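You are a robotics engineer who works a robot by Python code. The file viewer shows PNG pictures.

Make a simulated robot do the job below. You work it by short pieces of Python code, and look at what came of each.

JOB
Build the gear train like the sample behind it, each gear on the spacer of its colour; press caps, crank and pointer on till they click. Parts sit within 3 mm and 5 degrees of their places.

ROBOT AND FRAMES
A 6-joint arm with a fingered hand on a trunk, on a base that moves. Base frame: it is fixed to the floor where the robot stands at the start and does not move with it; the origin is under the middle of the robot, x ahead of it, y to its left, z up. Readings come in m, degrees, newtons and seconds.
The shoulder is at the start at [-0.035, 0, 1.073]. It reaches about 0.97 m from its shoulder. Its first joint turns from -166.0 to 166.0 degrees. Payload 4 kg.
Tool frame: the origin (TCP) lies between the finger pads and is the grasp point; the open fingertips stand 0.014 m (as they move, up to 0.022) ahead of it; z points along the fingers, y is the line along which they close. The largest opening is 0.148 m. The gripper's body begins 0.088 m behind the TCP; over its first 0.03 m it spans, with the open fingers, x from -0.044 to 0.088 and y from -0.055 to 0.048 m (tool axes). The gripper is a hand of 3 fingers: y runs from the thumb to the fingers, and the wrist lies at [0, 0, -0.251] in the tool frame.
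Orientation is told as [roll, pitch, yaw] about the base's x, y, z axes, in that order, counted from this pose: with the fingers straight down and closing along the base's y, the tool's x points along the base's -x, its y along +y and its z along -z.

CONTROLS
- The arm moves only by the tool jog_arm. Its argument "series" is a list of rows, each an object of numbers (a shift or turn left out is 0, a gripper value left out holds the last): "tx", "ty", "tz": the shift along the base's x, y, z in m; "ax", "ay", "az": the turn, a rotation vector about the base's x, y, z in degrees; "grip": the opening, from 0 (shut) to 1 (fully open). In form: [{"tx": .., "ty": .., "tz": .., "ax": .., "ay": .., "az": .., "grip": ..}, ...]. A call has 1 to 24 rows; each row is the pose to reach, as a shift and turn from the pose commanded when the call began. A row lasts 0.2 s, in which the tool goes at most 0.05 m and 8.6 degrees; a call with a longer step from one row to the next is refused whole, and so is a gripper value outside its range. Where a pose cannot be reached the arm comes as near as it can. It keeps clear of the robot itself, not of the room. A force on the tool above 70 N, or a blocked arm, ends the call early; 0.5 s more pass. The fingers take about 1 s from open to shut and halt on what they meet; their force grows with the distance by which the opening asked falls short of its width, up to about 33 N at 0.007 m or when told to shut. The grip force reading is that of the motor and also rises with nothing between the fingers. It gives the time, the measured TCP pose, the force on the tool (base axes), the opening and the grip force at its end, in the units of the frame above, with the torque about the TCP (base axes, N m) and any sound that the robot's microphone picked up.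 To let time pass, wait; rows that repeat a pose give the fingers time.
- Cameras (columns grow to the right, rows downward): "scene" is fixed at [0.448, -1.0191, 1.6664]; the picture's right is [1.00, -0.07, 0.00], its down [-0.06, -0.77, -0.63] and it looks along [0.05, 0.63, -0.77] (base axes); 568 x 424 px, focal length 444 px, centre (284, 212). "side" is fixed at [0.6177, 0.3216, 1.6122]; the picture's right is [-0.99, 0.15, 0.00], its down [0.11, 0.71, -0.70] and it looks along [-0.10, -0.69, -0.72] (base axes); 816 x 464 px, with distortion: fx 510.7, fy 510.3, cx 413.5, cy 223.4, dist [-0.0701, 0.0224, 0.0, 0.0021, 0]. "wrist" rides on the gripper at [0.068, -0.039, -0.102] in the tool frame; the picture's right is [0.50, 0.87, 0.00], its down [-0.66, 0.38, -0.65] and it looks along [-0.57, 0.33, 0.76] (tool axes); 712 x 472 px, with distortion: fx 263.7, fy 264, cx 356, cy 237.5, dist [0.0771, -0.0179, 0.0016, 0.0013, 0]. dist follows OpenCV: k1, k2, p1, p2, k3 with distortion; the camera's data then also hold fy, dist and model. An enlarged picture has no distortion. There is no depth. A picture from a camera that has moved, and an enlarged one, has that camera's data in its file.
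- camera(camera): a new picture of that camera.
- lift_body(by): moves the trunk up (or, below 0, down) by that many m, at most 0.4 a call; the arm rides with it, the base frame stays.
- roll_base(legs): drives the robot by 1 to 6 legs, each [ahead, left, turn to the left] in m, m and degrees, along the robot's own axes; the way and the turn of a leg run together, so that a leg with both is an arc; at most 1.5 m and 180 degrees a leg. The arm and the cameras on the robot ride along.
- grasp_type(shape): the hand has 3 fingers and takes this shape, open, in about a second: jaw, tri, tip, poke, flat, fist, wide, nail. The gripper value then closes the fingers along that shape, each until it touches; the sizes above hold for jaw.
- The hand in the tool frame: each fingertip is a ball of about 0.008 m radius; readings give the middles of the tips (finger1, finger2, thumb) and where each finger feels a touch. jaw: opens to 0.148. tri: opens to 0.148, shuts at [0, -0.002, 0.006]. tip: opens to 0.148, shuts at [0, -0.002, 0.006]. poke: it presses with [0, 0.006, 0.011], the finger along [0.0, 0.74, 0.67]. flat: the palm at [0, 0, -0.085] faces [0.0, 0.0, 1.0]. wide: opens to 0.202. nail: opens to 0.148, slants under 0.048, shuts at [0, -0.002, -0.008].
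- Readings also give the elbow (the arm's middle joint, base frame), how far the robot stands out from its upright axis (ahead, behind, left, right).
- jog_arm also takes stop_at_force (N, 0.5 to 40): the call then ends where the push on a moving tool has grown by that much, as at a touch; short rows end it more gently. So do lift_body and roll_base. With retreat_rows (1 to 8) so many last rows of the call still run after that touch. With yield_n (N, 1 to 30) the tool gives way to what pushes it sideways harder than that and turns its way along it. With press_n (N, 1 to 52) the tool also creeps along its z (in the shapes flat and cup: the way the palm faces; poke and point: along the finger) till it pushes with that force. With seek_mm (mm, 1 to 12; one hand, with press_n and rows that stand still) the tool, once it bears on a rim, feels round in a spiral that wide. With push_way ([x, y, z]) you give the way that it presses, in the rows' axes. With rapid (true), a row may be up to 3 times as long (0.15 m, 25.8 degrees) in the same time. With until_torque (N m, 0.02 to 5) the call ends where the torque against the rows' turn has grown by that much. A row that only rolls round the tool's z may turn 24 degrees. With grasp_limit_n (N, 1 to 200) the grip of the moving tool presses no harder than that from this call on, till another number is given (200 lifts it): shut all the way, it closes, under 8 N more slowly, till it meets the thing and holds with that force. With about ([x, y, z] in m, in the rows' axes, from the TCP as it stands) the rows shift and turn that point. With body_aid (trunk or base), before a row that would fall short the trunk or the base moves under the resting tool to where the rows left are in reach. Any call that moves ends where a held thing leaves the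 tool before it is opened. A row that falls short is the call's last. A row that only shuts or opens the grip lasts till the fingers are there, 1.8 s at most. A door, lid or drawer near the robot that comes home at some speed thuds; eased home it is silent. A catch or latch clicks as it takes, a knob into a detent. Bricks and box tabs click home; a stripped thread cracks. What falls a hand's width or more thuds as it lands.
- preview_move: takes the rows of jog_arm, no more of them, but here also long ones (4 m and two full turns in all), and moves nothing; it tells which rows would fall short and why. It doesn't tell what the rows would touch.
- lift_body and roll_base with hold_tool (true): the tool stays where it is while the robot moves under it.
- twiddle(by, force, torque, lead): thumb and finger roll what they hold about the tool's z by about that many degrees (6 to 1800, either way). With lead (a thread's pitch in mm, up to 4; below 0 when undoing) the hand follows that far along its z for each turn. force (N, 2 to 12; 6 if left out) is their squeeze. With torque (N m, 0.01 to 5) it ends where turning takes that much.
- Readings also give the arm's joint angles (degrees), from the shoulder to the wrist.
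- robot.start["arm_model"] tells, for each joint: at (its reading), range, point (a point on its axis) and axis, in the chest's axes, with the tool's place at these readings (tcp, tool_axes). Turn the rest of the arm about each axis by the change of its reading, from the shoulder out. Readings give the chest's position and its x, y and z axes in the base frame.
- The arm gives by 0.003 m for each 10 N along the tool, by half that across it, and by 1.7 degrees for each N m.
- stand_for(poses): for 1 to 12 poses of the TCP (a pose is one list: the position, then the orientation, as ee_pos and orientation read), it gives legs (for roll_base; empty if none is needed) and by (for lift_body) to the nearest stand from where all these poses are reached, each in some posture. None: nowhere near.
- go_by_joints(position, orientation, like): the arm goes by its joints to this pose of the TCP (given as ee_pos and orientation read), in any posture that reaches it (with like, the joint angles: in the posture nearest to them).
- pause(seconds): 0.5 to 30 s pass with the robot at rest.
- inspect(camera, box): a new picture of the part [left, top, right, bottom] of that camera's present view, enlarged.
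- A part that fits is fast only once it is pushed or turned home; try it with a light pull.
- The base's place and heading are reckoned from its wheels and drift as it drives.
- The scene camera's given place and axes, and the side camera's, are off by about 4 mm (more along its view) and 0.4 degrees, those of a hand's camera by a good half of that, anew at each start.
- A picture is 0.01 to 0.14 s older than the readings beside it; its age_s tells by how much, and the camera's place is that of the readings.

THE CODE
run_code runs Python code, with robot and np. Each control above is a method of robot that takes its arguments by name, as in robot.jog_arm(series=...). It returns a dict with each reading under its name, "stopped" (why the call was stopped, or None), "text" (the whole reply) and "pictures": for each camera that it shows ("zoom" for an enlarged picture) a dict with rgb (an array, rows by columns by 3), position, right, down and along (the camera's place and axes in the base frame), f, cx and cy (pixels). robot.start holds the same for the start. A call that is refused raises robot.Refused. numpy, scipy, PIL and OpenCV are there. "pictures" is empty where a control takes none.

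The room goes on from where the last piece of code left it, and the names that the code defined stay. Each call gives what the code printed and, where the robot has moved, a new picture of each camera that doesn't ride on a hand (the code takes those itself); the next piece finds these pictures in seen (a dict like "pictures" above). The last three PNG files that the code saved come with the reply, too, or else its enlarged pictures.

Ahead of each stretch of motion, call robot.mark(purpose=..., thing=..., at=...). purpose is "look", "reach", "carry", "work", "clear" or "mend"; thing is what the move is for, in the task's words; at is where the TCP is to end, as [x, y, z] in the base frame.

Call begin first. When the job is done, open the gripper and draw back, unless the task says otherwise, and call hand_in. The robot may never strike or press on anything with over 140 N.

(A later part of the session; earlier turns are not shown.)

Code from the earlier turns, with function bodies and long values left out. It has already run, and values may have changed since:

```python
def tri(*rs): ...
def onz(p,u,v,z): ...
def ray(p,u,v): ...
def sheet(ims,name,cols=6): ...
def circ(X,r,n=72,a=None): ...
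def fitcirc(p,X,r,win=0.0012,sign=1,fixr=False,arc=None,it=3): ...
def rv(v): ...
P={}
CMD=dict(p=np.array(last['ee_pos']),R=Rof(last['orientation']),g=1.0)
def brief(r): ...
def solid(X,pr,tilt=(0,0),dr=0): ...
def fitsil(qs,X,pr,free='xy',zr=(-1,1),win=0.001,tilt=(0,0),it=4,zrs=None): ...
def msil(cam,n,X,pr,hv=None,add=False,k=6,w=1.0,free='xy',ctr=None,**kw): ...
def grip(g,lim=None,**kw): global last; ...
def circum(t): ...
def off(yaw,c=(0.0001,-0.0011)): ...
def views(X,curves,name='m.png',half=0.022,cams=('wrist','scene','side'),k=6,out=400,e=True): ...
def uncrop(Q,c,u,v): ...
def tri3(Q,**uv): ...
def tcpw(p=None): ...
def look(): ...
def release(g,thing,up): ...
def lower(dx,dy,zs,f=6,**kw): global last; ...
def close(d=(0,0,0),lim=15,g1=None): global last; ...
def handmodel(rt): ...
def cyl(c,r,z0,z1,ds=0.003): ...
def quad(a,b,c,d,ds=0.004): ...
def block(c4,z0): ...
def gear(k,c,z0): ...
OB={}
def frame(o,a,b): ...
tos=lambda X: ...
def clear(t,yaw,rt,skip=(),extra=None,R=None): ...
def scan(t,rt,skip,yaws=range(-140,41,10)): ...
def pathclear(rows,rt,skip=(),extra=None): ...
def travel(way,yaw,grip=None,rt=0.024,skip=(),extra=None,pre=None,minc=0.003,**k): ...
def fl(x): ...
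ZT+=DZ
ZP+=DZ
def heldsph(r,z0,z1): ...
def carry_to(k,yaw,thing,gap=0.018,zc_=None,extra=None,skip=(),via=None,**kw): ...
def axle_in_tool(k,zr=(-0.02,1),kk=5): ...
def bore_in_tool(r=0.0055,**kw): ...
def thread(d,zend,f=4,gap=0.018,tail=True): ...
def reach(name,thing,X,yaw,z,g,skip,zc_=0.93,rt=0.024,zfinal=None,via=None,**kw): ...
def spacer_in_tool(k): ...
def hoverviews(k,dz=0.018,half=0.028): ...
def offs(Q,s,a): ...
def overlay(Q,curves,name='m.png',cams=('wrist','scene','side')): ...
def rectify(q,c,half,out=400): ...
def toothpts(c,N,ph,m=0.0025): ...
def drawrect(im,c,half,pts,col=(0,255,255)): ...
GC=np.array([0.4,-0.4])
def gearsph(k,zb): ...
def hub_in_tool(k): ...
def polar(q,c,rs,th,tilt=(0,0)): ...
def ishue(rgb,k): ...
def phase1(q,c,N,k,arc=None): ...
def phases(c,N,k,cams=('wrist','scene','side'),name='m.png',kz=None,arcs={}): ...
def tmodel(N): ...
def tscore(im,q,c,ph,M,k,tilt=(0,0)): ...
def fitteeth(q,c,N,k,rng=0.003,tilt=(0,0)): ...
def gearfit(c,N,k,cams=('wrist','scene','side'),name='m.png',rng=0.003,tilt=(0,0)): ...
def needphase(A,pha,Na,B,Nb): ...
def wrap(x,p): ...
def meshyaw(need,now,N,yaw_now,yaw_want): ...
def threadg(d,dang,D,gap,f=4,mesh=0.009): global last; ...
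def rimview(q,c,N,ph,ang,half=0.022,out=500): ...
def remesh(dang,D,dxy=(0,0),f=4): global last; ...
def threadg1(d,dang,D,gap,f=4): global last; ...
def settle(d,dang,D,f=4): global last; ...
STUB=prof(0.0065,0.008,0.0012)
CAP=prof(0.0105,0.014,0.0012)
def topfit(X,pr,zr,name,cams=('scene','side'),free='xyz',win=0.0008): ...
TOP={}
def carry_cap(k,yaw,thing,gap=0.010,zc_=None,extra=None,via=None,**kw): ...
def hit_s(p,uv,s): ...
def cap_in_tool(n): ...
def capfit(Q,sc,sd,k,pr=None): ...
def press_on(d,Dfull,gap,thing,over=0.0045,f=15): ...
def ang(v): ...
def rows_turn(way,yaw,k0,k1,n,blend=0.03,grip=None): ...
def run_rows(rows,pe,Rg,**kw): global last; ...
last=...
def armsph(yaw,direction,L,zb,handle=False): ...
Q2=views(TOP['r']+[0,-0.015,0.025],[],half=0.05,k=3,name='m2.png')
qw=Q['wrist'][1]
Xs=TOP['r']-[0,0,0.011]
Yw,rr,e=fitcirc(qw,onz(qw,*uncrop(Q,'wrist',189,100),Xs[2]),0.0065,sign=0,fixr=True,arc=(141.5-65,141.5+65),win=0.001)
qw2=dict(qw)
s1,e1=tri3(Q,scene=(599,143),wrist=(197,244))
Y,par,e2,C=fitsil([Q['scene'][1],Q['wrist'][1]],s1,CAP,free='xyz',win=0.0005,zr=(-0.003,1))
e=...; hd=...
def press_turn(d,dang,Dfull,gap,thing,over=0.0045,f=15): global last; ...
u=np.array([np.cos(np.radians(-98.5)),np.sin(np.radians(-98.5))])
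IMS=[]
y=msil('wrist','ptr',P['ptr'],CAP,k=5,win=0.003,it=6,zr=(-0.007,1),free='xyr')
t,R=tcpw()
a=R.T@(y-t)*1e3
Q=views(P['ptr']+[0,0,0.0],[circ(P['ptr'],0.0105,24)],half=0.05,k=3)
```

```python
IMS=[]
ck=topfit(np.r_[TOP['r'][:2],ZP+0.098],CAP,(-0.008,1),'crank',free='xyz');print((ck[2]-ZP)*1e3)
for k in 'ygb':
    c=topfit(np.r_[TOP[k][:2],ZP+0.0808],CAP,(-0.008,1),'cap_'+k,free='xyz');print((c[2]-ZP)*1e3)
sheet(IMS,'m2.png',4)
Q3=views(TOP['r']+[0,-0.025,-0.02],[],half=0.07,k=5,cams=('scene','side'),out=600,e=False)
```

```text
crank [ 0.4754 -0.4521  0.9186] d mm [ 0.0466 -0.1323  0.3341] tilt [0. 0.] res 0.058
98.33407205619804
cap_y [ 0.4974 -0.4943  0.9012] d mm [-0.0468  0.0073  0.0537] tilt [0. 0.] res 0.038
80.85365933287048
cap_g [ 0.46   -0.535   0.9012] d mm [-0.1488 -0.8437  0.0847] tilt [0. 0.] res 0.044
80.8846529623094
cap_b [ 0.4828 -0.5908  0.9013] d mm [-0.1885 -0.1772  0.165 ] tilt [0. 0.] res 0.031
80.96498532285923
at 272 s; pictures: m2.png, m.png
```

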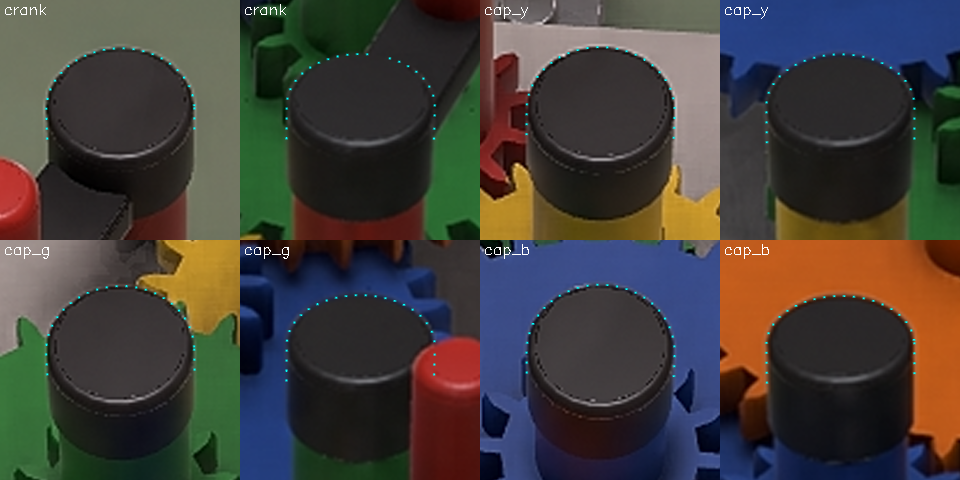

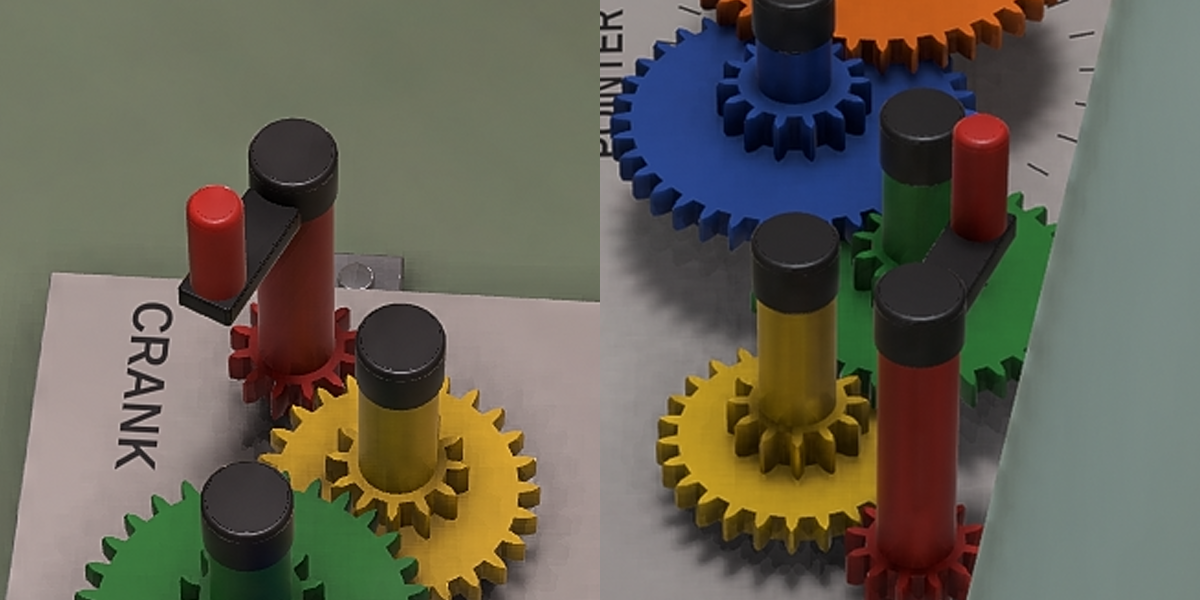

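```python
import inspect as _i
d=R@np.r_[(a[:2]-GC)*1e-3,0]*0.8; print(d)
pc=CMD['p'].copy()
lower(float(d[0]),float(d[1]),[0.0015,0.003,0.0045],f=2)
if last['stopped']: CMD['p']=pc+[d[0],d[1],-0.004]
close(lim=20)
print(last['text'])
```

```text
[ 0.0003  0.0015 -0.    ]
{'clock': 273.5, 'ee_pos': [0.5264, -0.0618, 0.8155], 'orientation': [0.0, 0.0, -44.3], 'contact_force': [0.2, -0.8, 0.0], 'torque': [-0.02, 0.02, 0.01], 'width': 0.0335, 'gripper_force': 0.1, 'stopped': None}
    fingertips: [[0.0211, 0.0127, 0.0057], [-0.0213, 0.0122, 0.0059], [-0.0001, -0.0244, 0.0061]] | joint angles: [-37.8, 24.2, 0.0, 125.3, -15.1, 23.5, 5.2] | joints allow a turn about the tool's z of: [170.0, -170.0]
{'clock': 274.6, 'ee_pos': [0.5263, -0.0618, 0.8155], 'orientation': [-0.1, 0.0, -44.3], 'contact_force': [-0.5, 0.1, 0.8], 'torque': [-0.01, -0.03, 0.03], 'width': 0.0163, 'gripper_force': 14.5, 'stopped': None}
    mean force: [0.06, -0.14, -0.07] | fingertips: [[0.0137, 0.0078, 0.0047], [-0.0142, 0.0079, 0.005], [-0.0003, -0.0136, 0.0063]] | touch: [[0.0091, 0.005, 0.0049], [-0.01, 0.0061, 0.0051], [-0.001, -0.009, 0.0052]] | joint angles: [-37.8, 24.2, 0.0, 125.3, -15.1, 23.5, 5.2] | joints allow a turn about the tool's z of: [170.0, -170.0]
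clock: 274.6
ee_pos: [0.5263, -0.0618, 0.8155]
orientation: [-0.1, 0.0, -44.3]
contact_force: [-0.5, 0.1, 0.8]
mean force: [0.06, -0.14, -0.07]
torque: [-0.01, -0.03, 0.03]
width: 0.0163
gripper_force: 14.5
shape: jaw
fingertips: [[0.0137, 0.0078, 0.0047], [-0.0142, 0.0079, 0.005], [-0.0003, -0.0136, 0.0063]]
touch: [[0.0091, 0.005, 0.0049], [-0.01, 0.0061, 0.0051], [-0.001, -0.009, 0.0052]]
joint angles: [-37.8, 24.2, 0.0, 125.3, -15.1, 23.5, 5.2]
elbow: [0.4092, -0.1897, 1.3686]
joints allow a turn about the tool's z of: [170.0, -170.0]
trunk travel left (down, up): [-0.225, 0.092]
robot x, y, heading: [0.2436, -0.3007, -0.3]
stands out: [0.342, 0.302, 0.36, 0.26]
chest position: [0.1775, -0.3031, 1.0782]
chest axes: [[0.9857, -0.0061, -0.1686], [0.0062, 1.0, 0.0], [0.1686, -0.001, 0.9857]]
at 275 s; pictures: scene, side
```

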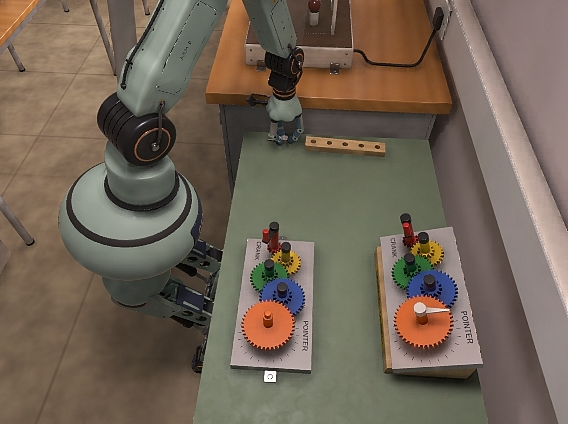

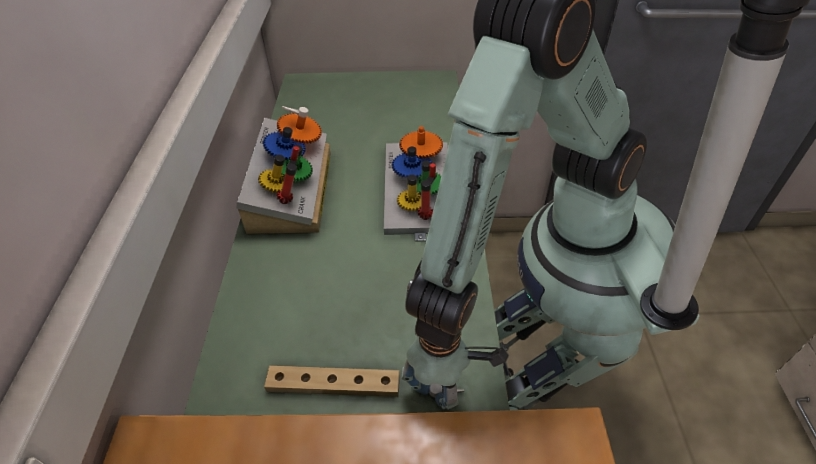

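```python
print(circum(last['touch']), CMD)
from PIL import Image
w=robot.camera(camera='wrist')['pictures']['wrist']
Image.fromarray(w['rgb']).save('w.png')
print({k:OB[k] for k in ['crank_on','desk','trunking','rack','sample']})
```

```text
(array([-0.0007,  0.0014]), np.float64(0.010422773621021902)) {'p': array([ 0.5268, -0.0606,  0.8163]), 'R': array([[-0.7193,  0.6947,  0.    ],
       [ 0.6947,  0.7193,  0.    ],
       [ 0.    ,  0.    , -1.    ]]), 'g': 0}
{'crank_on': array([[ 0.4801, -0.4638,  0.9043],
       [ 0.4794, -0.4608,  0.9043],
       [ 0.4773, -0.4585,  0.9043],
       ...,
       [ 0.4754, -0.4505,  0.9183],
       [ 0.4739, -0.452 ,  0.9183],
       [ 0.4754, -0.4535,  0.9183]], shape=(690, 3)), 'desk': array([[0.306 , 0.046 , 0.897 ],
       [0.31  , 0.0455, 0.897 ],
       [0.3139, 0.045 , 0.897 ],
       ...,
       [0.307 , 0.0537, 0.847 ],
       [0.3065, 0.0499, 0.847 ],
       [0.306 , 0.046 , 0.847 ]], shape=(10570, 3)), 'trunking': array([[ 0.83  , -1.115 ,  1.    ],
       [ 0.8313, -1.1051,  1.    ],
       [ 0.8327, -1.0952,  1.    ],
       ...,
       [ 0.9873,  0.0502,  1.12  ],
       [ 0.9887,  0.0601,  1.12  ],
       [ 0.99  ,  0.07  ,  1.12  ]], shape=(1694, 3)), 'rack': array([[ 0.588 , -0.061 ,  0.82  ],
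       [ 0.5919, -0.0618,  0.82  ],
       [ 0.5958, -0.0625,  0.82  ],
       ...,
       [ 0.5864, -0.0688,  0.8003],
       [ 0.5872, -0.0649,  0.8003],
       [ 0.588 , -0.061 ,  0.8003]], shape=(1466, 3)), 'sample': array([[ 0.7161, -0.4518,  0.8533],
       [ 0.7197, -0.4524,  0.8546],
       [ 0.7234, -0.4529,  0.8559],
       ...,
       [ 0.7278, -0.5202,  0.987 ],
       [ 0.7258, -0.5222,  0.987 ],
       [ 0.7278, -0.5242,  0.987 ]], shape=(18973, 3))}
at 275 s; pictures: w.png
```

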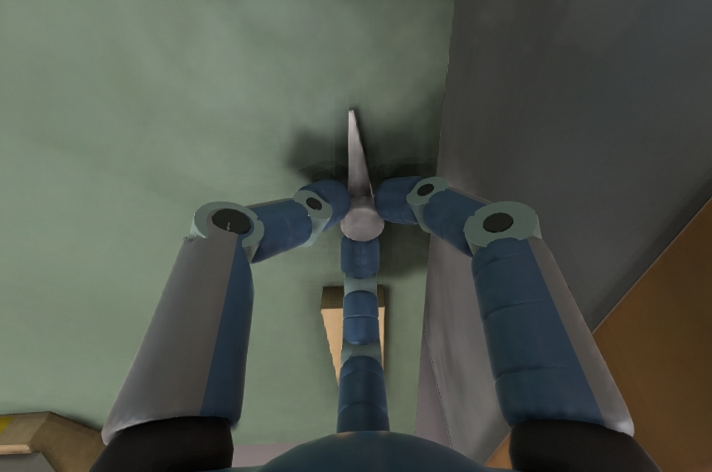

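```python
OB.pop('ptr',None)
HELD=dict(c=np.array([-0.0005,0.0012]),top=0.0008,h=0.014)
# crank as it is now (about -120 deg): add its handle as an obstacle
hx=np.array([0.4755,-0.453])
pts=[]
for ad in (-98,-110,-120,-130):
    u=np.array([np.cos(np.radians(ad)),np.sin(np.radians(ad))])
    for z in np.arange(0.91,0.942,0.004):
        for t in np.arange(0,6.28,0.8): pts.append([*(TOP['r'][:2]+u*0.035+0.006*np.array([np.cos(t),np.sin(t)])),z])
OB['handle']=np.array(pts)
yaw=-223
zb=HELD['top']+HELD['h'];gap=0.010
t=np.r_[(TOP['o']-off(yaw,HELD['c']))[:2],TOP['o'][2]+gap+zb];print(t)
p0=CMD['p']
for way,k0,k1 in [([np.r_[p0[:2],0.875],[0.54,-0.22,0.965],[0.54,-0.50,0.975],np.r_[t[:2]+[0.006,0.008],0.962],t],2,24),
            ([np.r_[p0[:2],0.87],[0.535,-0.25,0.97],[0.52,-0.50,0.975],np.r_[t[:2]+[0.005,0.01],0.96],t],2.5,24)]:
    rows,pe,Rg=rows_turn(way,yaw,k0,k1,24)
    print(pathclear(rows,0.015,(),extra=armsph(-44,166,0.048,zb)))
    print(robot.preview_move(series=rows)['text'][:400])
    print([(round(r['tx'],3),round(r['ty'],3),round(r['tz'],3),round(r['az'])) for r in rows])
```

```text
[ 0.4525 -0.6508  0.9392]
max step 0.03200610885394433 8.136363636363654
(np.float64(0.010843411364274093), 'g_o', 23)
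every row is in reach
fingertips at the last pose, as now bent (base frame): [[0.456, -0.668, 0.934], [0.435, -0.648, 0.934], [0.461, -0.642, 0.933]]
[(0.0, 0.0, 0.013, 0), (0.0, -0.0, 0.038, 0), (0.001, -0.015, 0.066, -8), (0.004, -0.042, 0.083, -16), (0.006, -0.07, 0.098, -24), (0.008, -0.098, 0.114, -33), (0.01, -0.126, 0.13, -41), (0.012, -0.155, 0.143, -49), (0.013, -0.186, 0.15, -57), (0.013, -0.218, 0.151, -65), (0.013, -0.25, 0.152, -73), (0.013, -0.282, 0.153, -81), (0.013, -0.314, 0.154, -90), (0.013, -0.346, 0.155, -98), (0.013, -0.378, 0.157, -106), (0.013, -0.41, 0.158, -114), (0.009, -0.441, 0.158, -122), (-0.005, -0.47, 0.156, -130), (-0.02, -0.498, 0.153, -138), (-0.036, -0.526, 0.151, -146), (-0.052, -0.553, 0.148, -155), (-0.065, -0.577, 0.144, -163), (-0.072, -0.587, 0.131, -171), (-0.074, -0.59, 0.123, -179)]
max step 0.03136956488773553 8.325581395348877
(np.float64(0.010843411364274093), 'g_o', 23)
every row is in reach
fingertips at the last pose, as now bent (base frame): [[0.456, -0.668, 0.934], [0.435, -0.648, 0.934], [0.461, -0.642, 0.933]]
[(0.0, 0.0, 0.013, 0), (0.0, -0.001, 0.038, 0), (0.001, -0.018, 0.063, -4), (0.002, -0.046, 0.078, -12), (0.003, -0.073, 0.092, -21), (0.004, -0.101, 0.107, -29), (0.006, -0.129, 0.122, -37), (0.007, -0.157, 0.136, -46), (0.007, -0.185, 0.149, -54), (0.007, -0.216, 0.154, -62), (0.005, -0.247, 0.155, -71), (0.003, -0.279, 0.155, -79), (0.001, -0.31, 0.156, -87), (-0.001, -0.341, 0.157, -96), (-0.003, -0.373, 0.157, -104), (-0.005, -0.404, 0.158, -112), (-0.009, -0.435, 0.158, -121), (-0.018, -0.465, 0.156, -129), (-0.031, -0.493, 0.153, -137), (-0.043, -0.522, 0.15, -146), (-0.056, -0.55, 0.147, -154), (-0.067, -0.575, 0.142, -162), (-0.072, -0.586, 0.131, -171), (-0.074, -0.59, 0.123, -179)]
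at 275 s; pictures: scene, side
```

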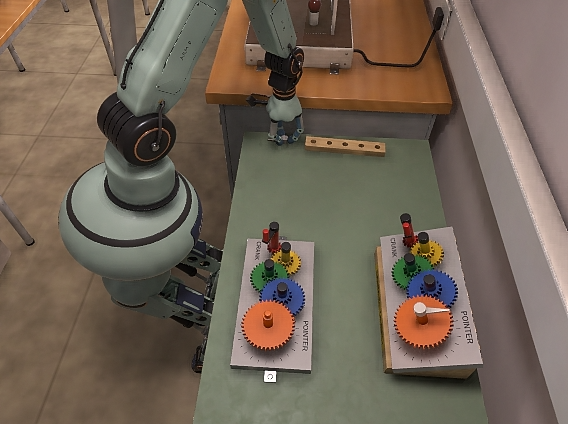

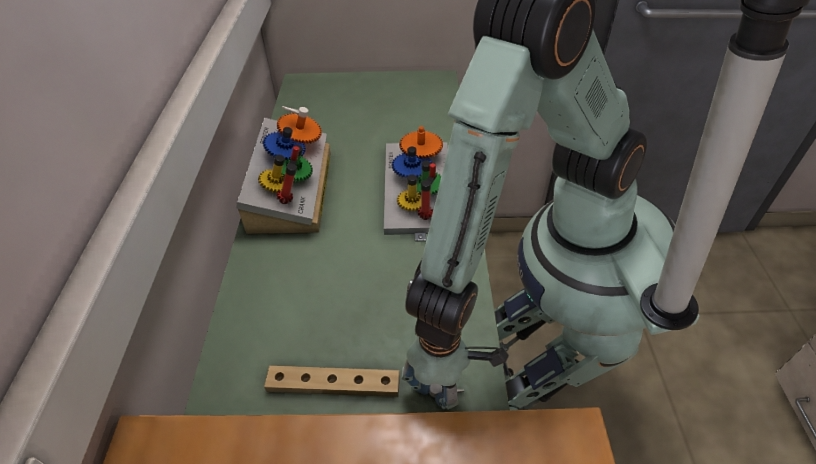

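```python
way=[np.r_[p0[:2],0.875],[0.535,-0.25,0.972],[0.525,-0.50,0.978],np.r_[t[:2]+[0.005,0.01],0.962],t]
rows,pe,Rg=rows_turn(way,yaw,2,23.5,24)
c1=pathclear(rows,0.015,('g_o','ax_o'),extra=armsph(-44,166,0.048,zb));print(c1)
assert c1[0]>0.012
robot.mark(purpose="carry",thing="pointer",at=fl(np.r_[t[:2],TOP['o'][2]+0.002]))
run_rows(rows,pe,Rg)
look()
Q=views(TOP['o']+[0,0,0.014],[],half=0.025)
```

```text
max step 0.0316702977851938 8.325581395348863
(np.float64(0.019080484805464454), 'rack', 0)
{'clock': 280.0, 'ee_pos': [0.4522, -0.652, 0.9393], 'orientation': [0.0, 0.2, 136.7], 'contact_force': [0.8, 0.5, -0.9], 'torque': [-0.04, -0.02, 0.02], 'width': 0.0171, 'gripper_force': 20.1, 'stopped': None}
    fingertips: [[0.0131, 0.0078, 0.0049], [-0.0152, 0.0091, 0.0046], [0.0003, -0.0131, 0.0038]] | touch: [[0.0093, 0.0069, 0.0049], [-0.0098, 0.0074, 0.0053], [-0.0002, -0.0069, 0.0039]] | joint angles: [57.3, 13.9, 0.0, 117.1, 11.9, 44.1, 67.5] | joints allow a turn about the tool's z of: [100.0, -240.0]
    tcp(cam) [ 0.4515 -0.654   0.938 ] err mm [-0.9338 -3.1922 -1.1201]
at 280 s; pictures: scene, side, m.png
```

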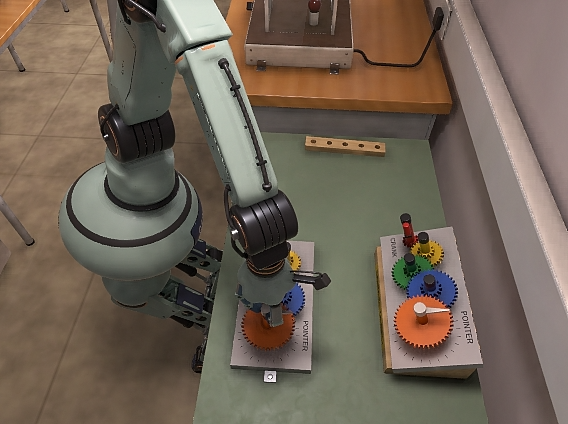

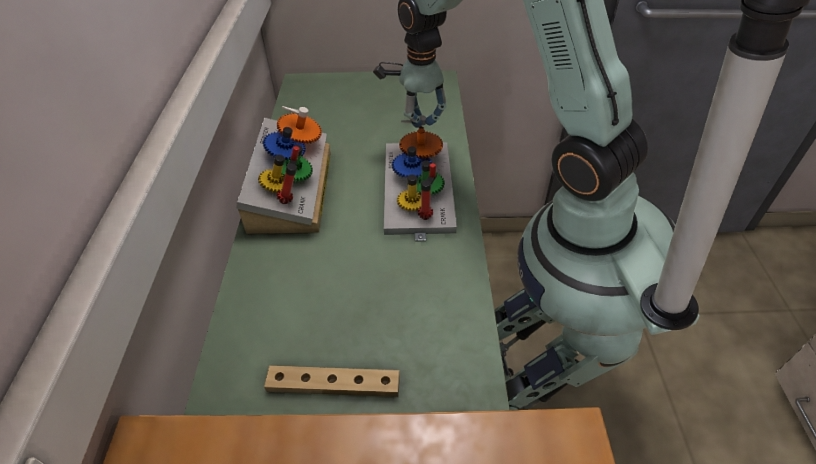

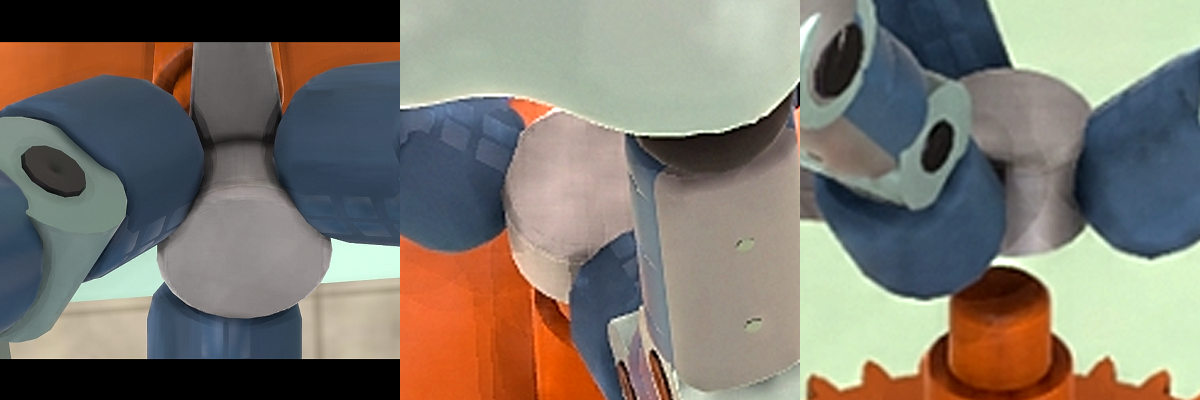

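```python
print(CAP, STUB)
Y,B=capfit(Q,(189,186),(208,122),'o')
```

```text
[(np.float64(0.009300000000000001), np.float64(0.0)), (np.float64(0.009670820393249938), np.float64(-5.8732180445815766e-05)), (np.float64(0.010005342302750969), np.float64(-0.000229179606750063)), (np.float64(0.010270820393249938), np.float64(-0.0004946576972490322)), (np.float64(0.010441267819554186), np.float64(-0.0008291796067500629)), (np.float64(0.0105), np.float64(-0.0012)), (0.0105, -0.014)] [(np.float64(0.0053), np.float64(0.0)), (np.float64(0.005670820393249937), np.float64(-5.8732180445815766e-05)), (np.float64(0.006005342302750968), np.float64(-0.000229179606750063)), (np.float64(0.006270820393249937), np.float64(-0.0004946576972490322)), (np.float64(0.006441267819554184), np.float64(-0.0008291796067500629)), (np.float64(0.0065), np.float64(-0.0012)), (0.0065, -0.008)]
click [ 0.4499 -0.6541  0.9379] fit top [ 0.4498 -0.6547  0.9383] tilt [-3.2493  0.0441] res 0.15 
  to axle: top [  1.5278   3.3933 -23.98  ] bottom [  1.5386   4.1868 -10.0025]
at 280 s; pictures: m.png
```

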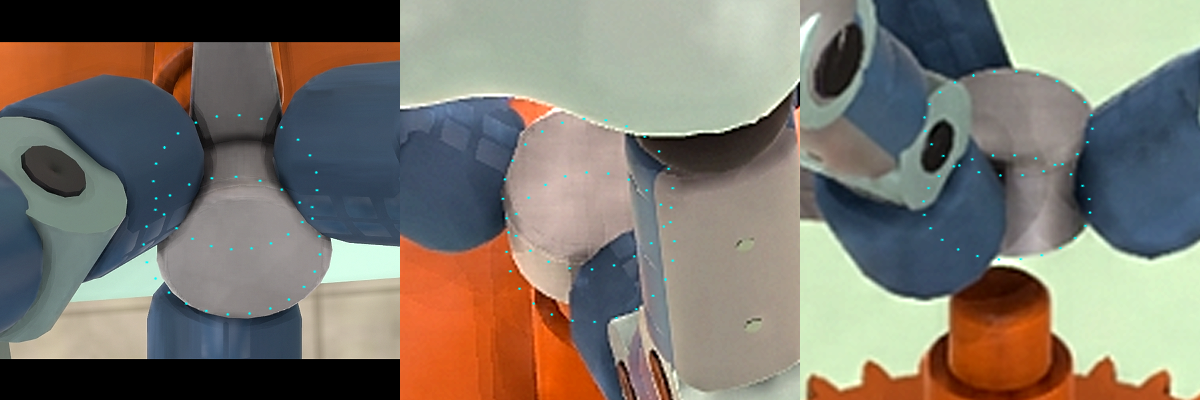

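```python
Y0=np.array([0.4500,-0.6546,0.9383])
def circ(c,r,n=40): 
    t=np.linspace(0,2*np.pi,n,endpoint=False);return np.array(c)+np.c_[r*np.cos(t),r*np.sin(t),0*t]
u=np.array([np.cos(np.radians(-13)),np.sin(np.radians(-13)),0])
needle=np.array([Y0+[0,0,-0.010]+u*s for s in np.arange(0.012,0.048,0.003)])
cur=[circ(TOP['o'],0.0065,24),circ(Y0-[0,0,0.001],0.0105),circ(Y0-[0,0,0.014],0.0105),needle]
Q2=views(TOP['o']+[0.012,0,0.010],cur,half=0.042,out=600,name='m2.png')
```

```text
at 280 s; pictures: m2.png
```

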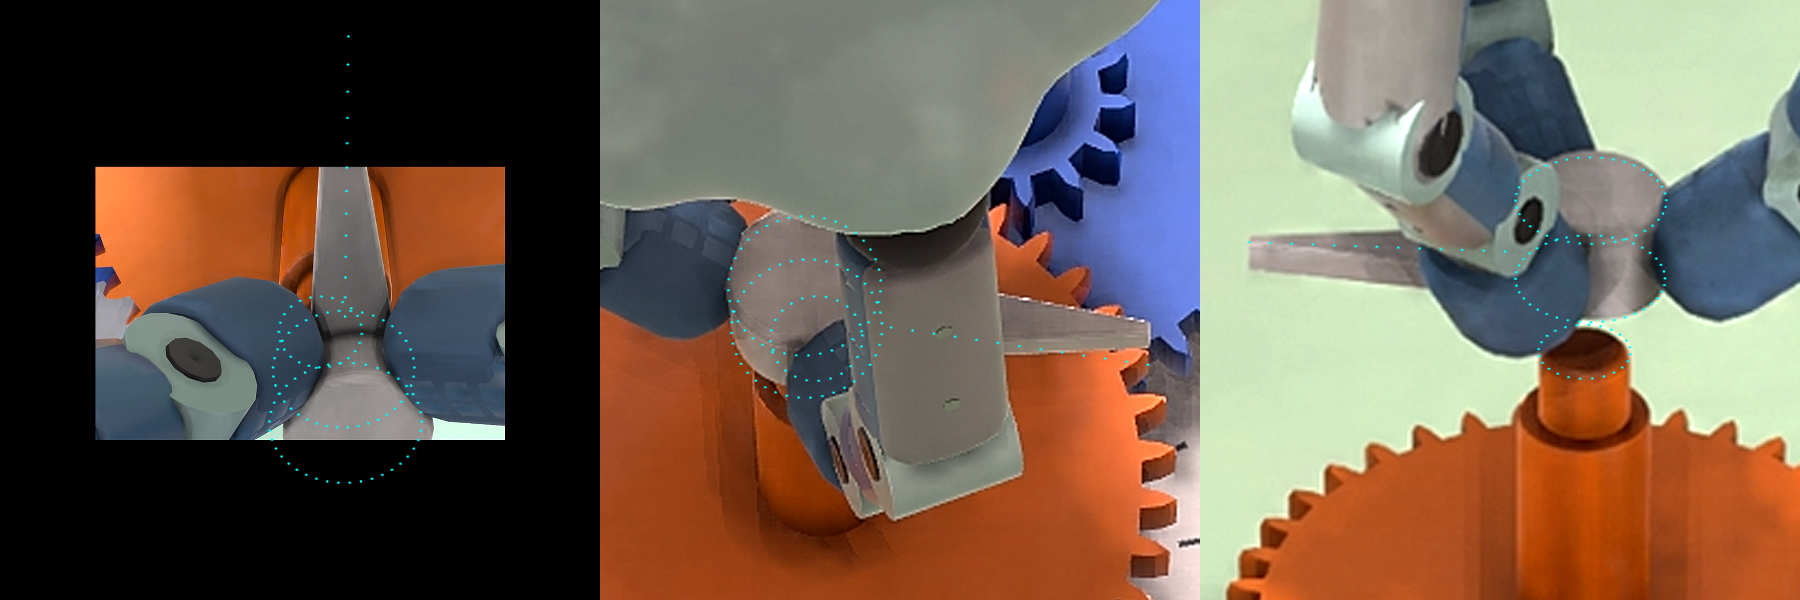

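```python
press_turn(np.array([0.0013,0.0034]),-3.0,0.020,0.010,"pointer")
print(last['text'][:900])
Q=views(TOP['o']+[0,0,0.002],[circ(np.r_[TOP['o'][:2],ZP+0.097],0.0105),circ(np.r_[TOP['o'][:2],ZP+0.084],0.0105)],half=0.025)
```

```text
{'clock': 282.5, 'ee_pos': [0.4514, -0.6491, 0.9179], 'orientation': [0.0, 0.3, 133.7], 'contact_force': [0.2, 0.6, 7.5], 'torque': [0.02, 0.03, 0.01], 'width': 0.0174, 'gripper_force': 20.0, 'stopped': None}
    fingertips: [[0.0131, 0.0078, 0.0049], [-0.0139, 0.0088, 0.0047], [0.0003, -0.0131, 0.0038]] | touch: [[0.0085, 0.0076, 0.0052], [-0.0102, 0.007, 0.005], [-0.0014, -0.0076, 0.0041]] | joint angles: [56.5, 15.8, 0.0, 118.5, 12.4, 40.6, 70.4] | joints allow a turn about the tool's z of: [100.0, -240.0] | heard: snap
    heard: snap
    tcp(cam) [ 0.4517 -0.6502  0.9179] err mm [-2.0559 -2.8187  3.2928]
clock: 282.5
ee_pos: [0.4514, -0.6491, 0.9179]
orientation: [0.0, 0.3, 133.7]
contact_force: [0.2, 0.6, 7.5]
torque: [0.02, 0.03, 0.01]
width: 0.0174
gripper_force: 20.0
shape: jaw
fingertips: [[0.0131, 0.0078, 0.0049], [-0.0139, 0.0088, 0.0047], [0.0003, -0.0131, 0.0038]]
touch: [[0.0085, 0.0076, 0.0052], [-0.0102, 0.007, 0.005], [-0.0014, -0.0076, 0.0041]]
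joint angles: [56.5, 15.8, 0.0, 118.5, 12.4, 40.6, 70.4]
elbow: [0.3424, -0.4212, 1.4068]
joints allow a turn about the tool's z of: [100.0, -240.0]
trunk travel left (down, up): [-0.225, 0.092]
robot x, y, heading: [0.2436, -0.3007, -0.3]
stands out: [0.318, 0.302, 0.361, 0.404]
chest position: [0.1773, -0.3028, 1.0782]
chest axes: [[0.9857, -0.0061, -0.1684], [0.0062, 1.0, -0.0002], [0.1684, -0.0008, 0.9857]]
heard: snap
at 283 s; pictures: scene, side, m.png
```

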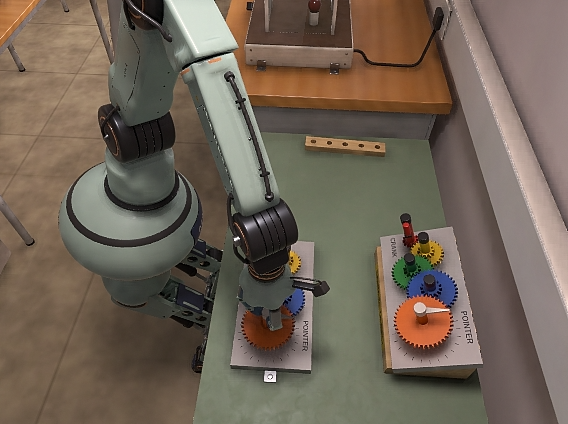

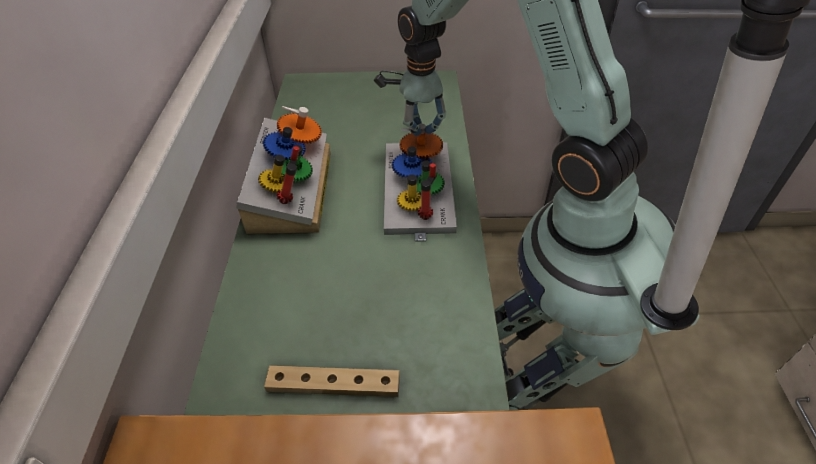

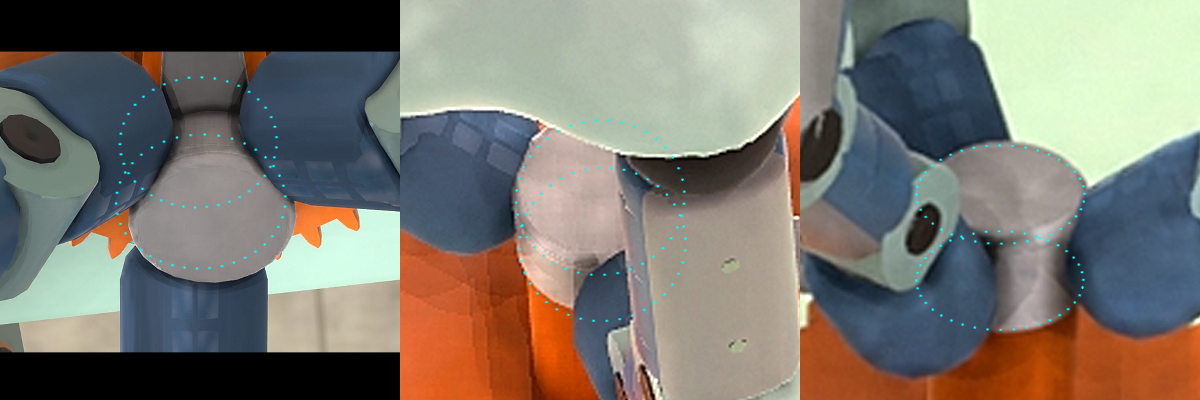

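```python
print(TOP)
for n in list(globals()):
    if n.lower().startswith(('sam','hs','sp','pl','hole','h_')) : 
        v=globals()[n]
        if not callable(v): print(n, type(v), (v if np.size(v)<30 else np.shape(v)) if not isinstance(v,dict) else {k:(x if np.size(x)<10 else '...') for k,x in v.items()})
cr=np.r_[TOP['r'][:2],0.92]
def arc(c,z,r,angs): return np.array([[c[0]+r*np.cos(np.radians(a)),c[1]+r*np.sin(np.radians(a)),z] for a in angs])
Qa=views(cr+[0,-0.015,0],[arc(cr,0.940,0.035,range(-140,-79,10)),circ(np.r_[cr[:2],ZP+0.098],0.0105)],half=0.05,cams=('side',),out=700,name='a.png')
Qb=views(np.array([0.735,-0.50,0.965]),[],half=0.06,cams=('scene','side'),out=600,name='b.png')
```

```text
{'y': array([ 0.4975, -0.4943,  0.8975]), 'g': array([ 0.4601, -0.5342,  0.8977]), 'b': array([ 0.483 , -0.5907,  0.8976]), 'r': array([ 0.4754, -0.452 ,  0.9141]), 'o': array([ 0.4513, -0.6514,  0.9144])}
HOLE <class 'dict'> {'r': 'h1', 'y': 'h2', 'g': 'h3', 'b': 'h4', 'o': 'h5'}
at 283 s; pictures: a.png, b.png
```

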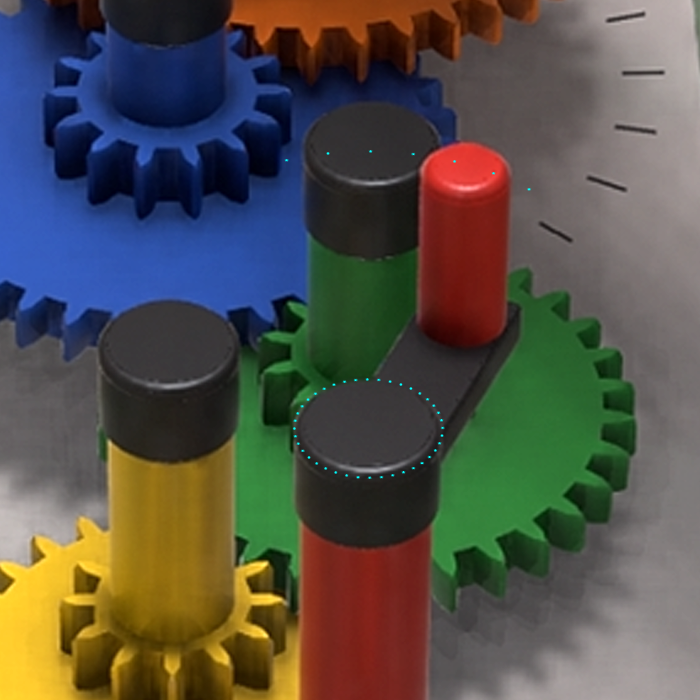

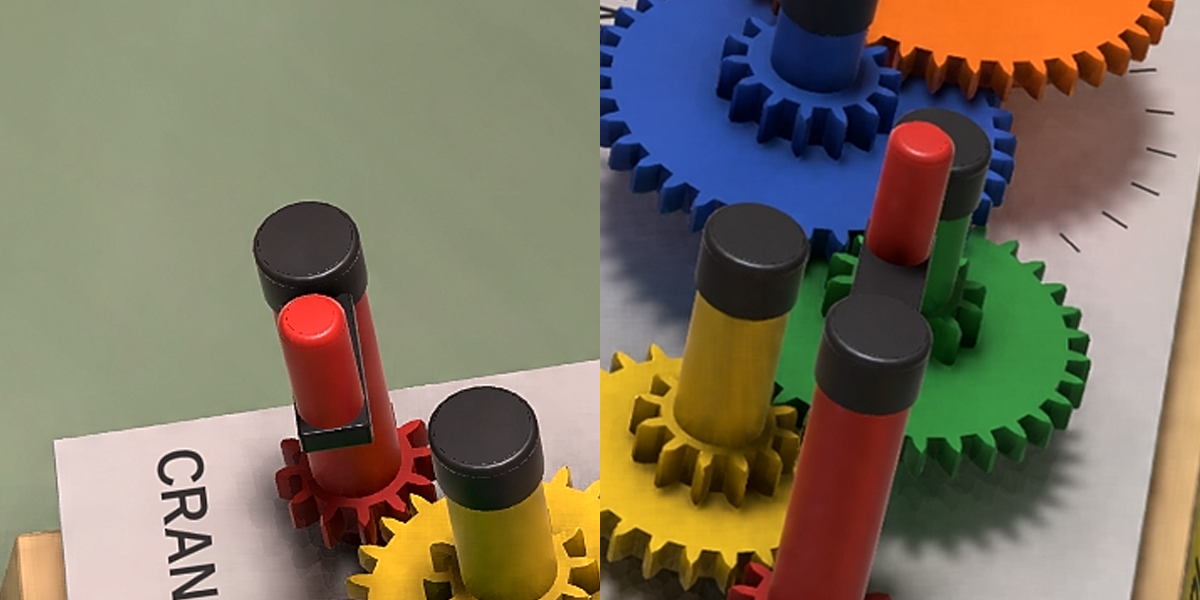

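```python
co=np.r_[TOP['o'][:2],ZP+0.088]
Qa=views(co+[0.03,-0.005,0],[arc(co,ZP+0.088,0.047,range(-28,3,5))],half=0.03,cams=('scene','side'),out=600,name='a.png')
Qb=views(np.array([0.775,-0.675,0.96]),[],half=0.075,cams=('scene','side'),out=700,name='b.png')
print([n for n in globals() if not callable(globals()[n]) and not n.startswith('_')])
```

```text
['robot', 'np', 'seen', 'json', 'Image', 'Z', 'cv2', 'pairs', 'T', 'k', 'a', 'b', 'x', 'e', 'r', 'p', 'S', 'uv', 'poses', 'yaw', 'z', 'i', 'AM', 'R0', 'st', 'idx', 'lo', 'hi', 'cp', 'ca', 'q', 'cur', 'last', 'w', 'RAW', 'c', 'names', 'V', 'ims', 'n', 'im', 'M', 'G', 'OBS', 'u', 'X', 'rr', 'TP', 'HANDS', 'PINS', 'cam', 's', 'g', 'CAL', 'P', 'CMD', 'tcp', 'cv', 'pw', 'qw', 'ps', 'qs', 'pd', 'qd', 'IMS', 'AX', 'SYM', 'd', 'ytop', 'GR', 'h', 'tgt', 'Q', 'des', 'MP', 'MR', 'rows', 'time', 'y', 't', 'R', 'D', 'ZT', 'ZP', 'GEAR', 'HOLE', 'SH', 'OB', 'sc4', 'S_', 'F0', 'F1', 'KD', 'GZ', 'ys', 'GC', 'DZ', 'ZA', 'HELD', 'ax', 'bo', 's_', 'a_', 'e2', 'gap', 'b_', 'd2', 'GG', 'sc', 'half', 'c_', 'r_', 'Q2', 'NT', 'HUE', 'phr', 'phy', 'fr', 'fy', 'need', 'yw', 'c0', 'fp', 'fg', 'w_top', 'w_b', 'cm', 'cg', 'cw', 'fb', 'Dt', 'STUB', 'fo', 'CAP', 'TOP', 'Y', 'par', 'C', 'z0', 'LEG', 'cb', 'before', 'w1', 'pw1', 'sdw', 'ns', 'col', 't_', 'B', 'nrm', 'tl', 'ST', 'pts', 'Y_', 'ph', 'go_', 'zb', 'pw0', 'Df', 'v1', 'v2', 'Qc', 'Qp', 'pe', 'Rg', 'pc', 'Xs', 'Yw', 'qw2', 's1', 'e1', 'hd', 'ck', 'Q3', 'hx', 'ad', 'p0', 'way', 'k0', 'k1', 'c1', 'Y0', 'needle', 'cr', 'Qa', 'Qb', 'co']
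at 283 s; pictures: a.png, b.png
```

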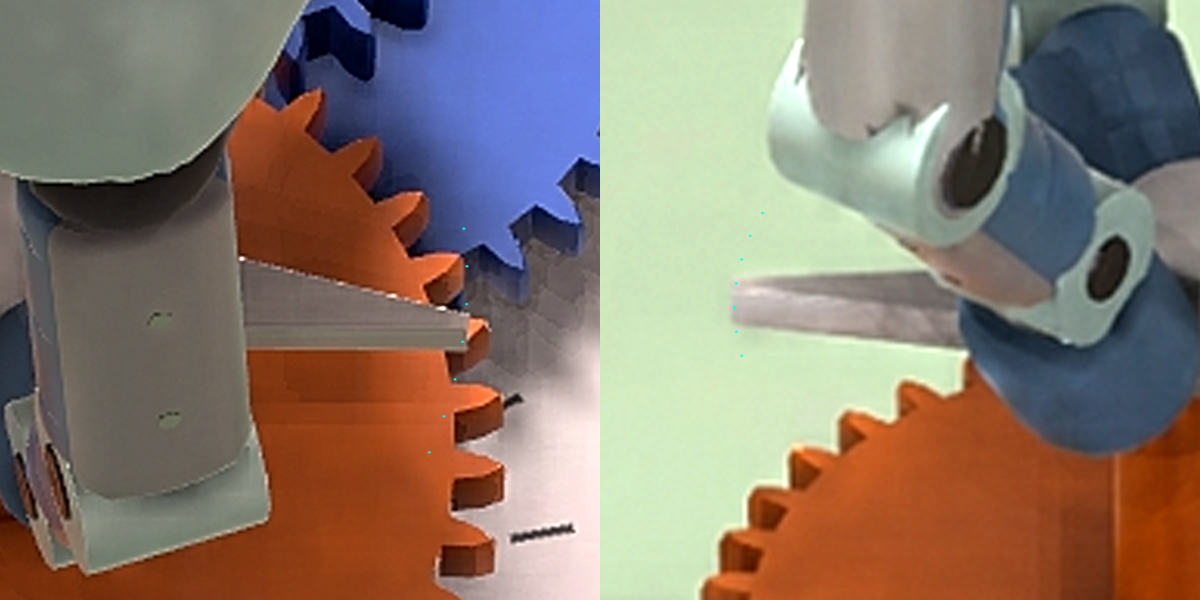

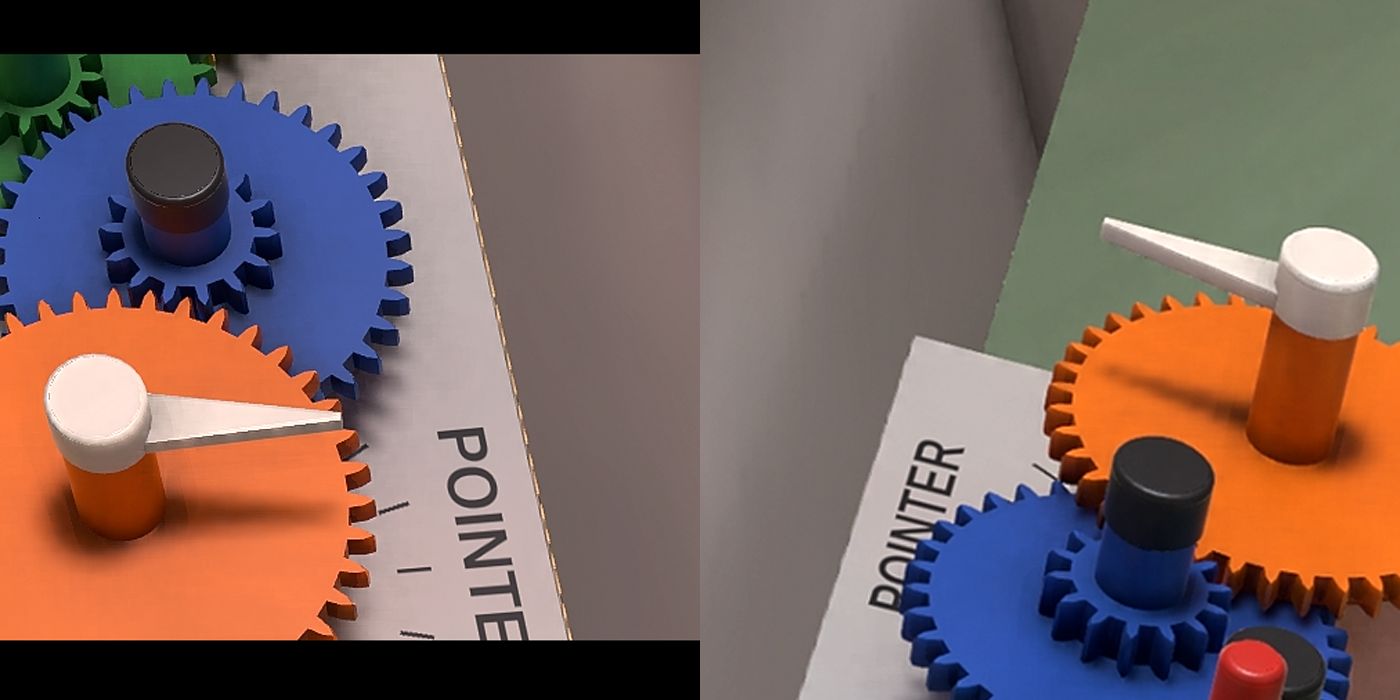

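```python
hub,e_=tri3(Qb,scene=(98,398),side=(629,260));tip,e2_=tri3(Qb,scene=(340,416),side=(405,221));bl,e3_=tri3(Qb,scene=(175,161),side=(462,466))
print(hub,e_,tip,e2_,bl,e3_)
Qs=views(np.array([0.735,-0.50,0.965]),[],half=0.06,cams=('scene','side'),out=600,name='b.png')
rt_,e4=tri3(Qs,scene=(307,240),side=(279,327));hd_,e5=tri3(Qs,scene=(311,317),side=(322,142));yl,e6=tri3(Qs,scene=(484,427),side=(156,237))
print(rt_,e4,hd_,e5,yl,e6)
# plate normal: caps 81 mm, crank/pointer 98 mm above the plate
from scipy.optimize import least_squares
Pts=np.array([hub,bl,rt_,yl]);H=np.array([0.098,0.081,0.098,0.081])
def nn(v): n=np.array([v[0],v[1],1.]);return n/np.linalg.norm(n)
s=least_squares(lambda v:Pts@nn(v)-H-v[2],[-0.3,0,0.6]);n=nn(s.x);print(n,np.degrees(np.arccos(n[2])),s.fun)
def sang(a,b):
    a=a-n*(a@n);b=b-n*(b@n);return np.degrees(np.arctan2(np.cross(a,b)@n,a@b))
base=np.degrees(np.arctan2(*(TOP['o']-TOP['r'])[[1,0]]))
print('line',base,'needle',base+sang(hub-rt_,tip-hub),'crank',base+sang(hub-rt_,hd_-rt_), np.linalg.norm((hd_-rt_)-n*((hd_-rt_)@n)),(hd_-rt_)@n)
```

```text
[ 0.7586 -0.6807  0.9664] [np.float64(0.04034044120969587), np.float64(0.04034044120969581)] [ 0.8055 -0.6903  0.9728] [np.float64(0.03942972849952261), np.float64(0.0394297284995225)] [ 0.7928 -0.62    0.9593] [np.float64(0.03874508068364668), np.float64(0.03874508068364671)]
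[ 0.7385 -0.4877  0.9686] [np.float64(0.00010548204851713213), np.float64(0.00010548204851708281)] [ 0.7269 -0.521   0.9875] [np.float64(5.682036494234437e-06), np.float64(5.682036494194694e-06)] [ 0.727  -0.5178  0.9584] [np.float64(0.03770283946026295), np.float64(0.037702839460262996)]
[-0.1122 -0.0357  0.993 ] 6.763027693789567 [-0.002   0.0019 -0.0045  0.0047]
line -96.88854944768451 needle -24.16383760647527 crank -118.90451150531676 0.03382889486638043 0.021337983008502665
at 283 s; pictures: b.png
```

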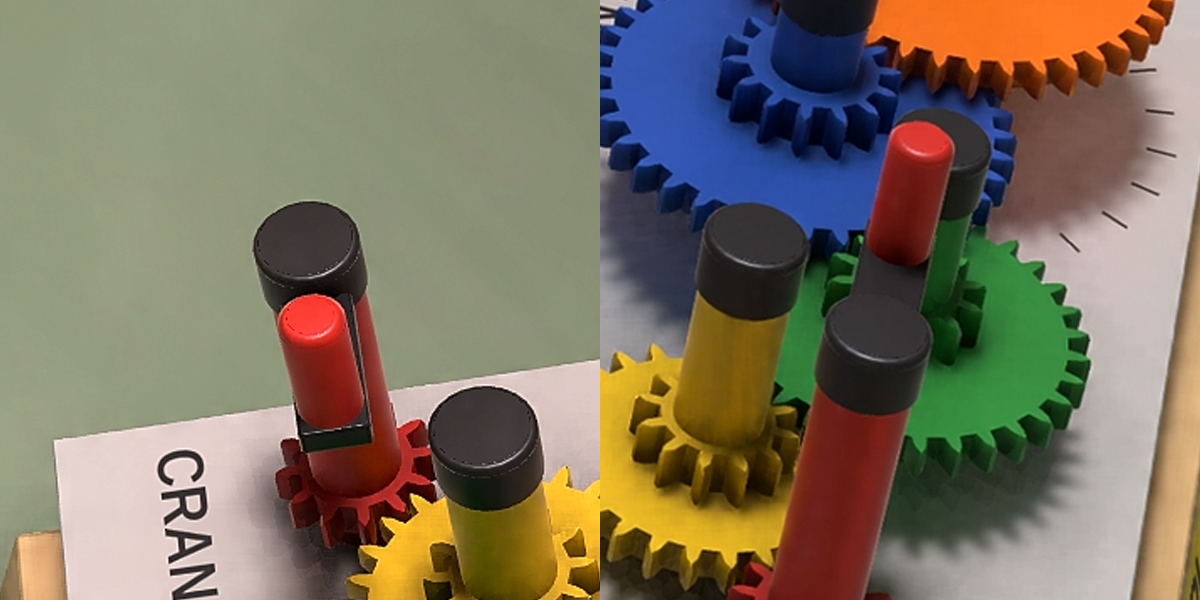

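```python
def tr(Q,**uv):
    L=[]
    for c,(u_,v_) in uv.items():
        M=Q[c+'M'];x=np.linalg.solve(M[:,:2],np.array([u_,v_])-M[:,2]);L.append(ray(Q[c][1],*x))
    return tri(*L)
hub,e_=tr(Qb,scene=(98,398),side=(629,260));tip,e2_=tr(Qb,scene=(340,416),side=(405,221));bl,e3_=tr(Qb,scene=(175,161),side=(462,466))
yl,e6=tr(Qs,scene=(484,427),side=(156,237))
print(hub,e_[0],tip,e2_[0],bl,e3_[0],yl,e6[0])
Pts=np.array([hub,bl,rt_,yl]);H=np.array([0.098,0.081,0.098,0.081])
s=least_squares(lambda v:Pts@nn(v)-H-v[2],[-0.3,0,0.6]);n=nn(s.x);print(n,np.degrees(np.arccos(n[2])),s.fun)
print('line',base,'needle',base+sang(hub-rt_,tip-hub),'crank',base+sang(hub-rt_,hd_-rt_), np.linalg.norm((hd_-rt_)-n*((hd_-rt_)@n)),(hd_-rt_)@n, (tip-hub)@n)
for nm,X_,k_ in(('b',bl,'b'),('y',yl,'y')): print(nm,base+sang(hub-rt_,X_-rt_),np.degrees(np.arctan2(*(TOP[k_]-TOP['r'])[[1,0]])))
```

```text
[ 0.7145 -0.6865  0.9687] 0.00014062748140233837 [ 0.7608 -0.6976  0.9762] 3.231519136617535e-05 [ 0.7503 -0.6271  0.9607] 0.00018057989965110694 [ 0.765  -0.5305  0.9609] 9.582002756259849e-05
[-0.319   0.0404  0.9469] 18.758869737536322 [-0.0002  0.0003  0.0001 -0.0003]
line -96.88854944768451 needle -13.518916095800662 crank -98.65613762788453 0.0344379563081872 0.020340373941183054 -0.008096899626915932
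b -86.79172030291873 -86.8432807103505
y -62.093487529544554 -62.426040670671426
at 283 s; pictures: none, as the robot has not moved
```

```python
Qh=views(cr+[0,-0.015,0],[],half=0.05,cams=('side',),out=700,name='a.png')
def onz(Q,c,u_,v_,z):
    M=Q[c+'M'];x=np.linalg.solve(M[:,:2],np.array([u_,v_])-M[:,2]);o,dd=ray(Q[c][1],*x);return o+dd*(z-o[2])/dd[2]
Hd=onz(Qh,'side',466,168,0.939);Hb=onz(Qh,'side',367,423,0.9186)
print(Hd,Hb,np.linalg.norm((Hd-Hb)[:2]),np.degrees(np.arctan2(*(Hd-Hb)[[1,0]])))
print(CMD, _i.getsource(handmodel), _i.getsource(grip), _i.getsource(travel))
```

```text
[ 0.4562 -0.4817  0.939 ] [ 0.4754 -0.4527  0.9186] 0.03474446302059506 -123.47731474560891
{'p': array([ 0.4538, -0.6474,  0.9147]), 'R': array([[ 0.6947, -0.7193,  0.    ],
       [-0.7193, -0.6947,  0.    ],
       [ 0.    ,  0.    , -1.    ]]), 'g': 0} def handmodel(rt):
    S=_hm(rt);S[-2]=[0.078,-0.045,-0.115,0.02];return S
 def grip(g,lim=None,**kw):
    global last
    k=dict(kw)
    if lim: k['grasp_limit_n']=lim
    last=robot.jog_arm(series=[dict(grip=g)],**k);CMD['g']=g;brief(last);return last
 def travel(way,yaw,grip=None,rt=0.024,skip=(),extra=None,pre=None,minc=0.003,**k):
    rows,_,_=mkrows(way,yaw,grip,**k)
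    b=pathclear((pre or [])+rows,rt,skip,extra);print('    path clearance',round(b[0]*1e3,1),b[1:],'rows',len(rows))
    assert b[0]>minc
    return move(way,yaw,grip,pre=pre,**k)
at 283 s; pictures: a.png
```

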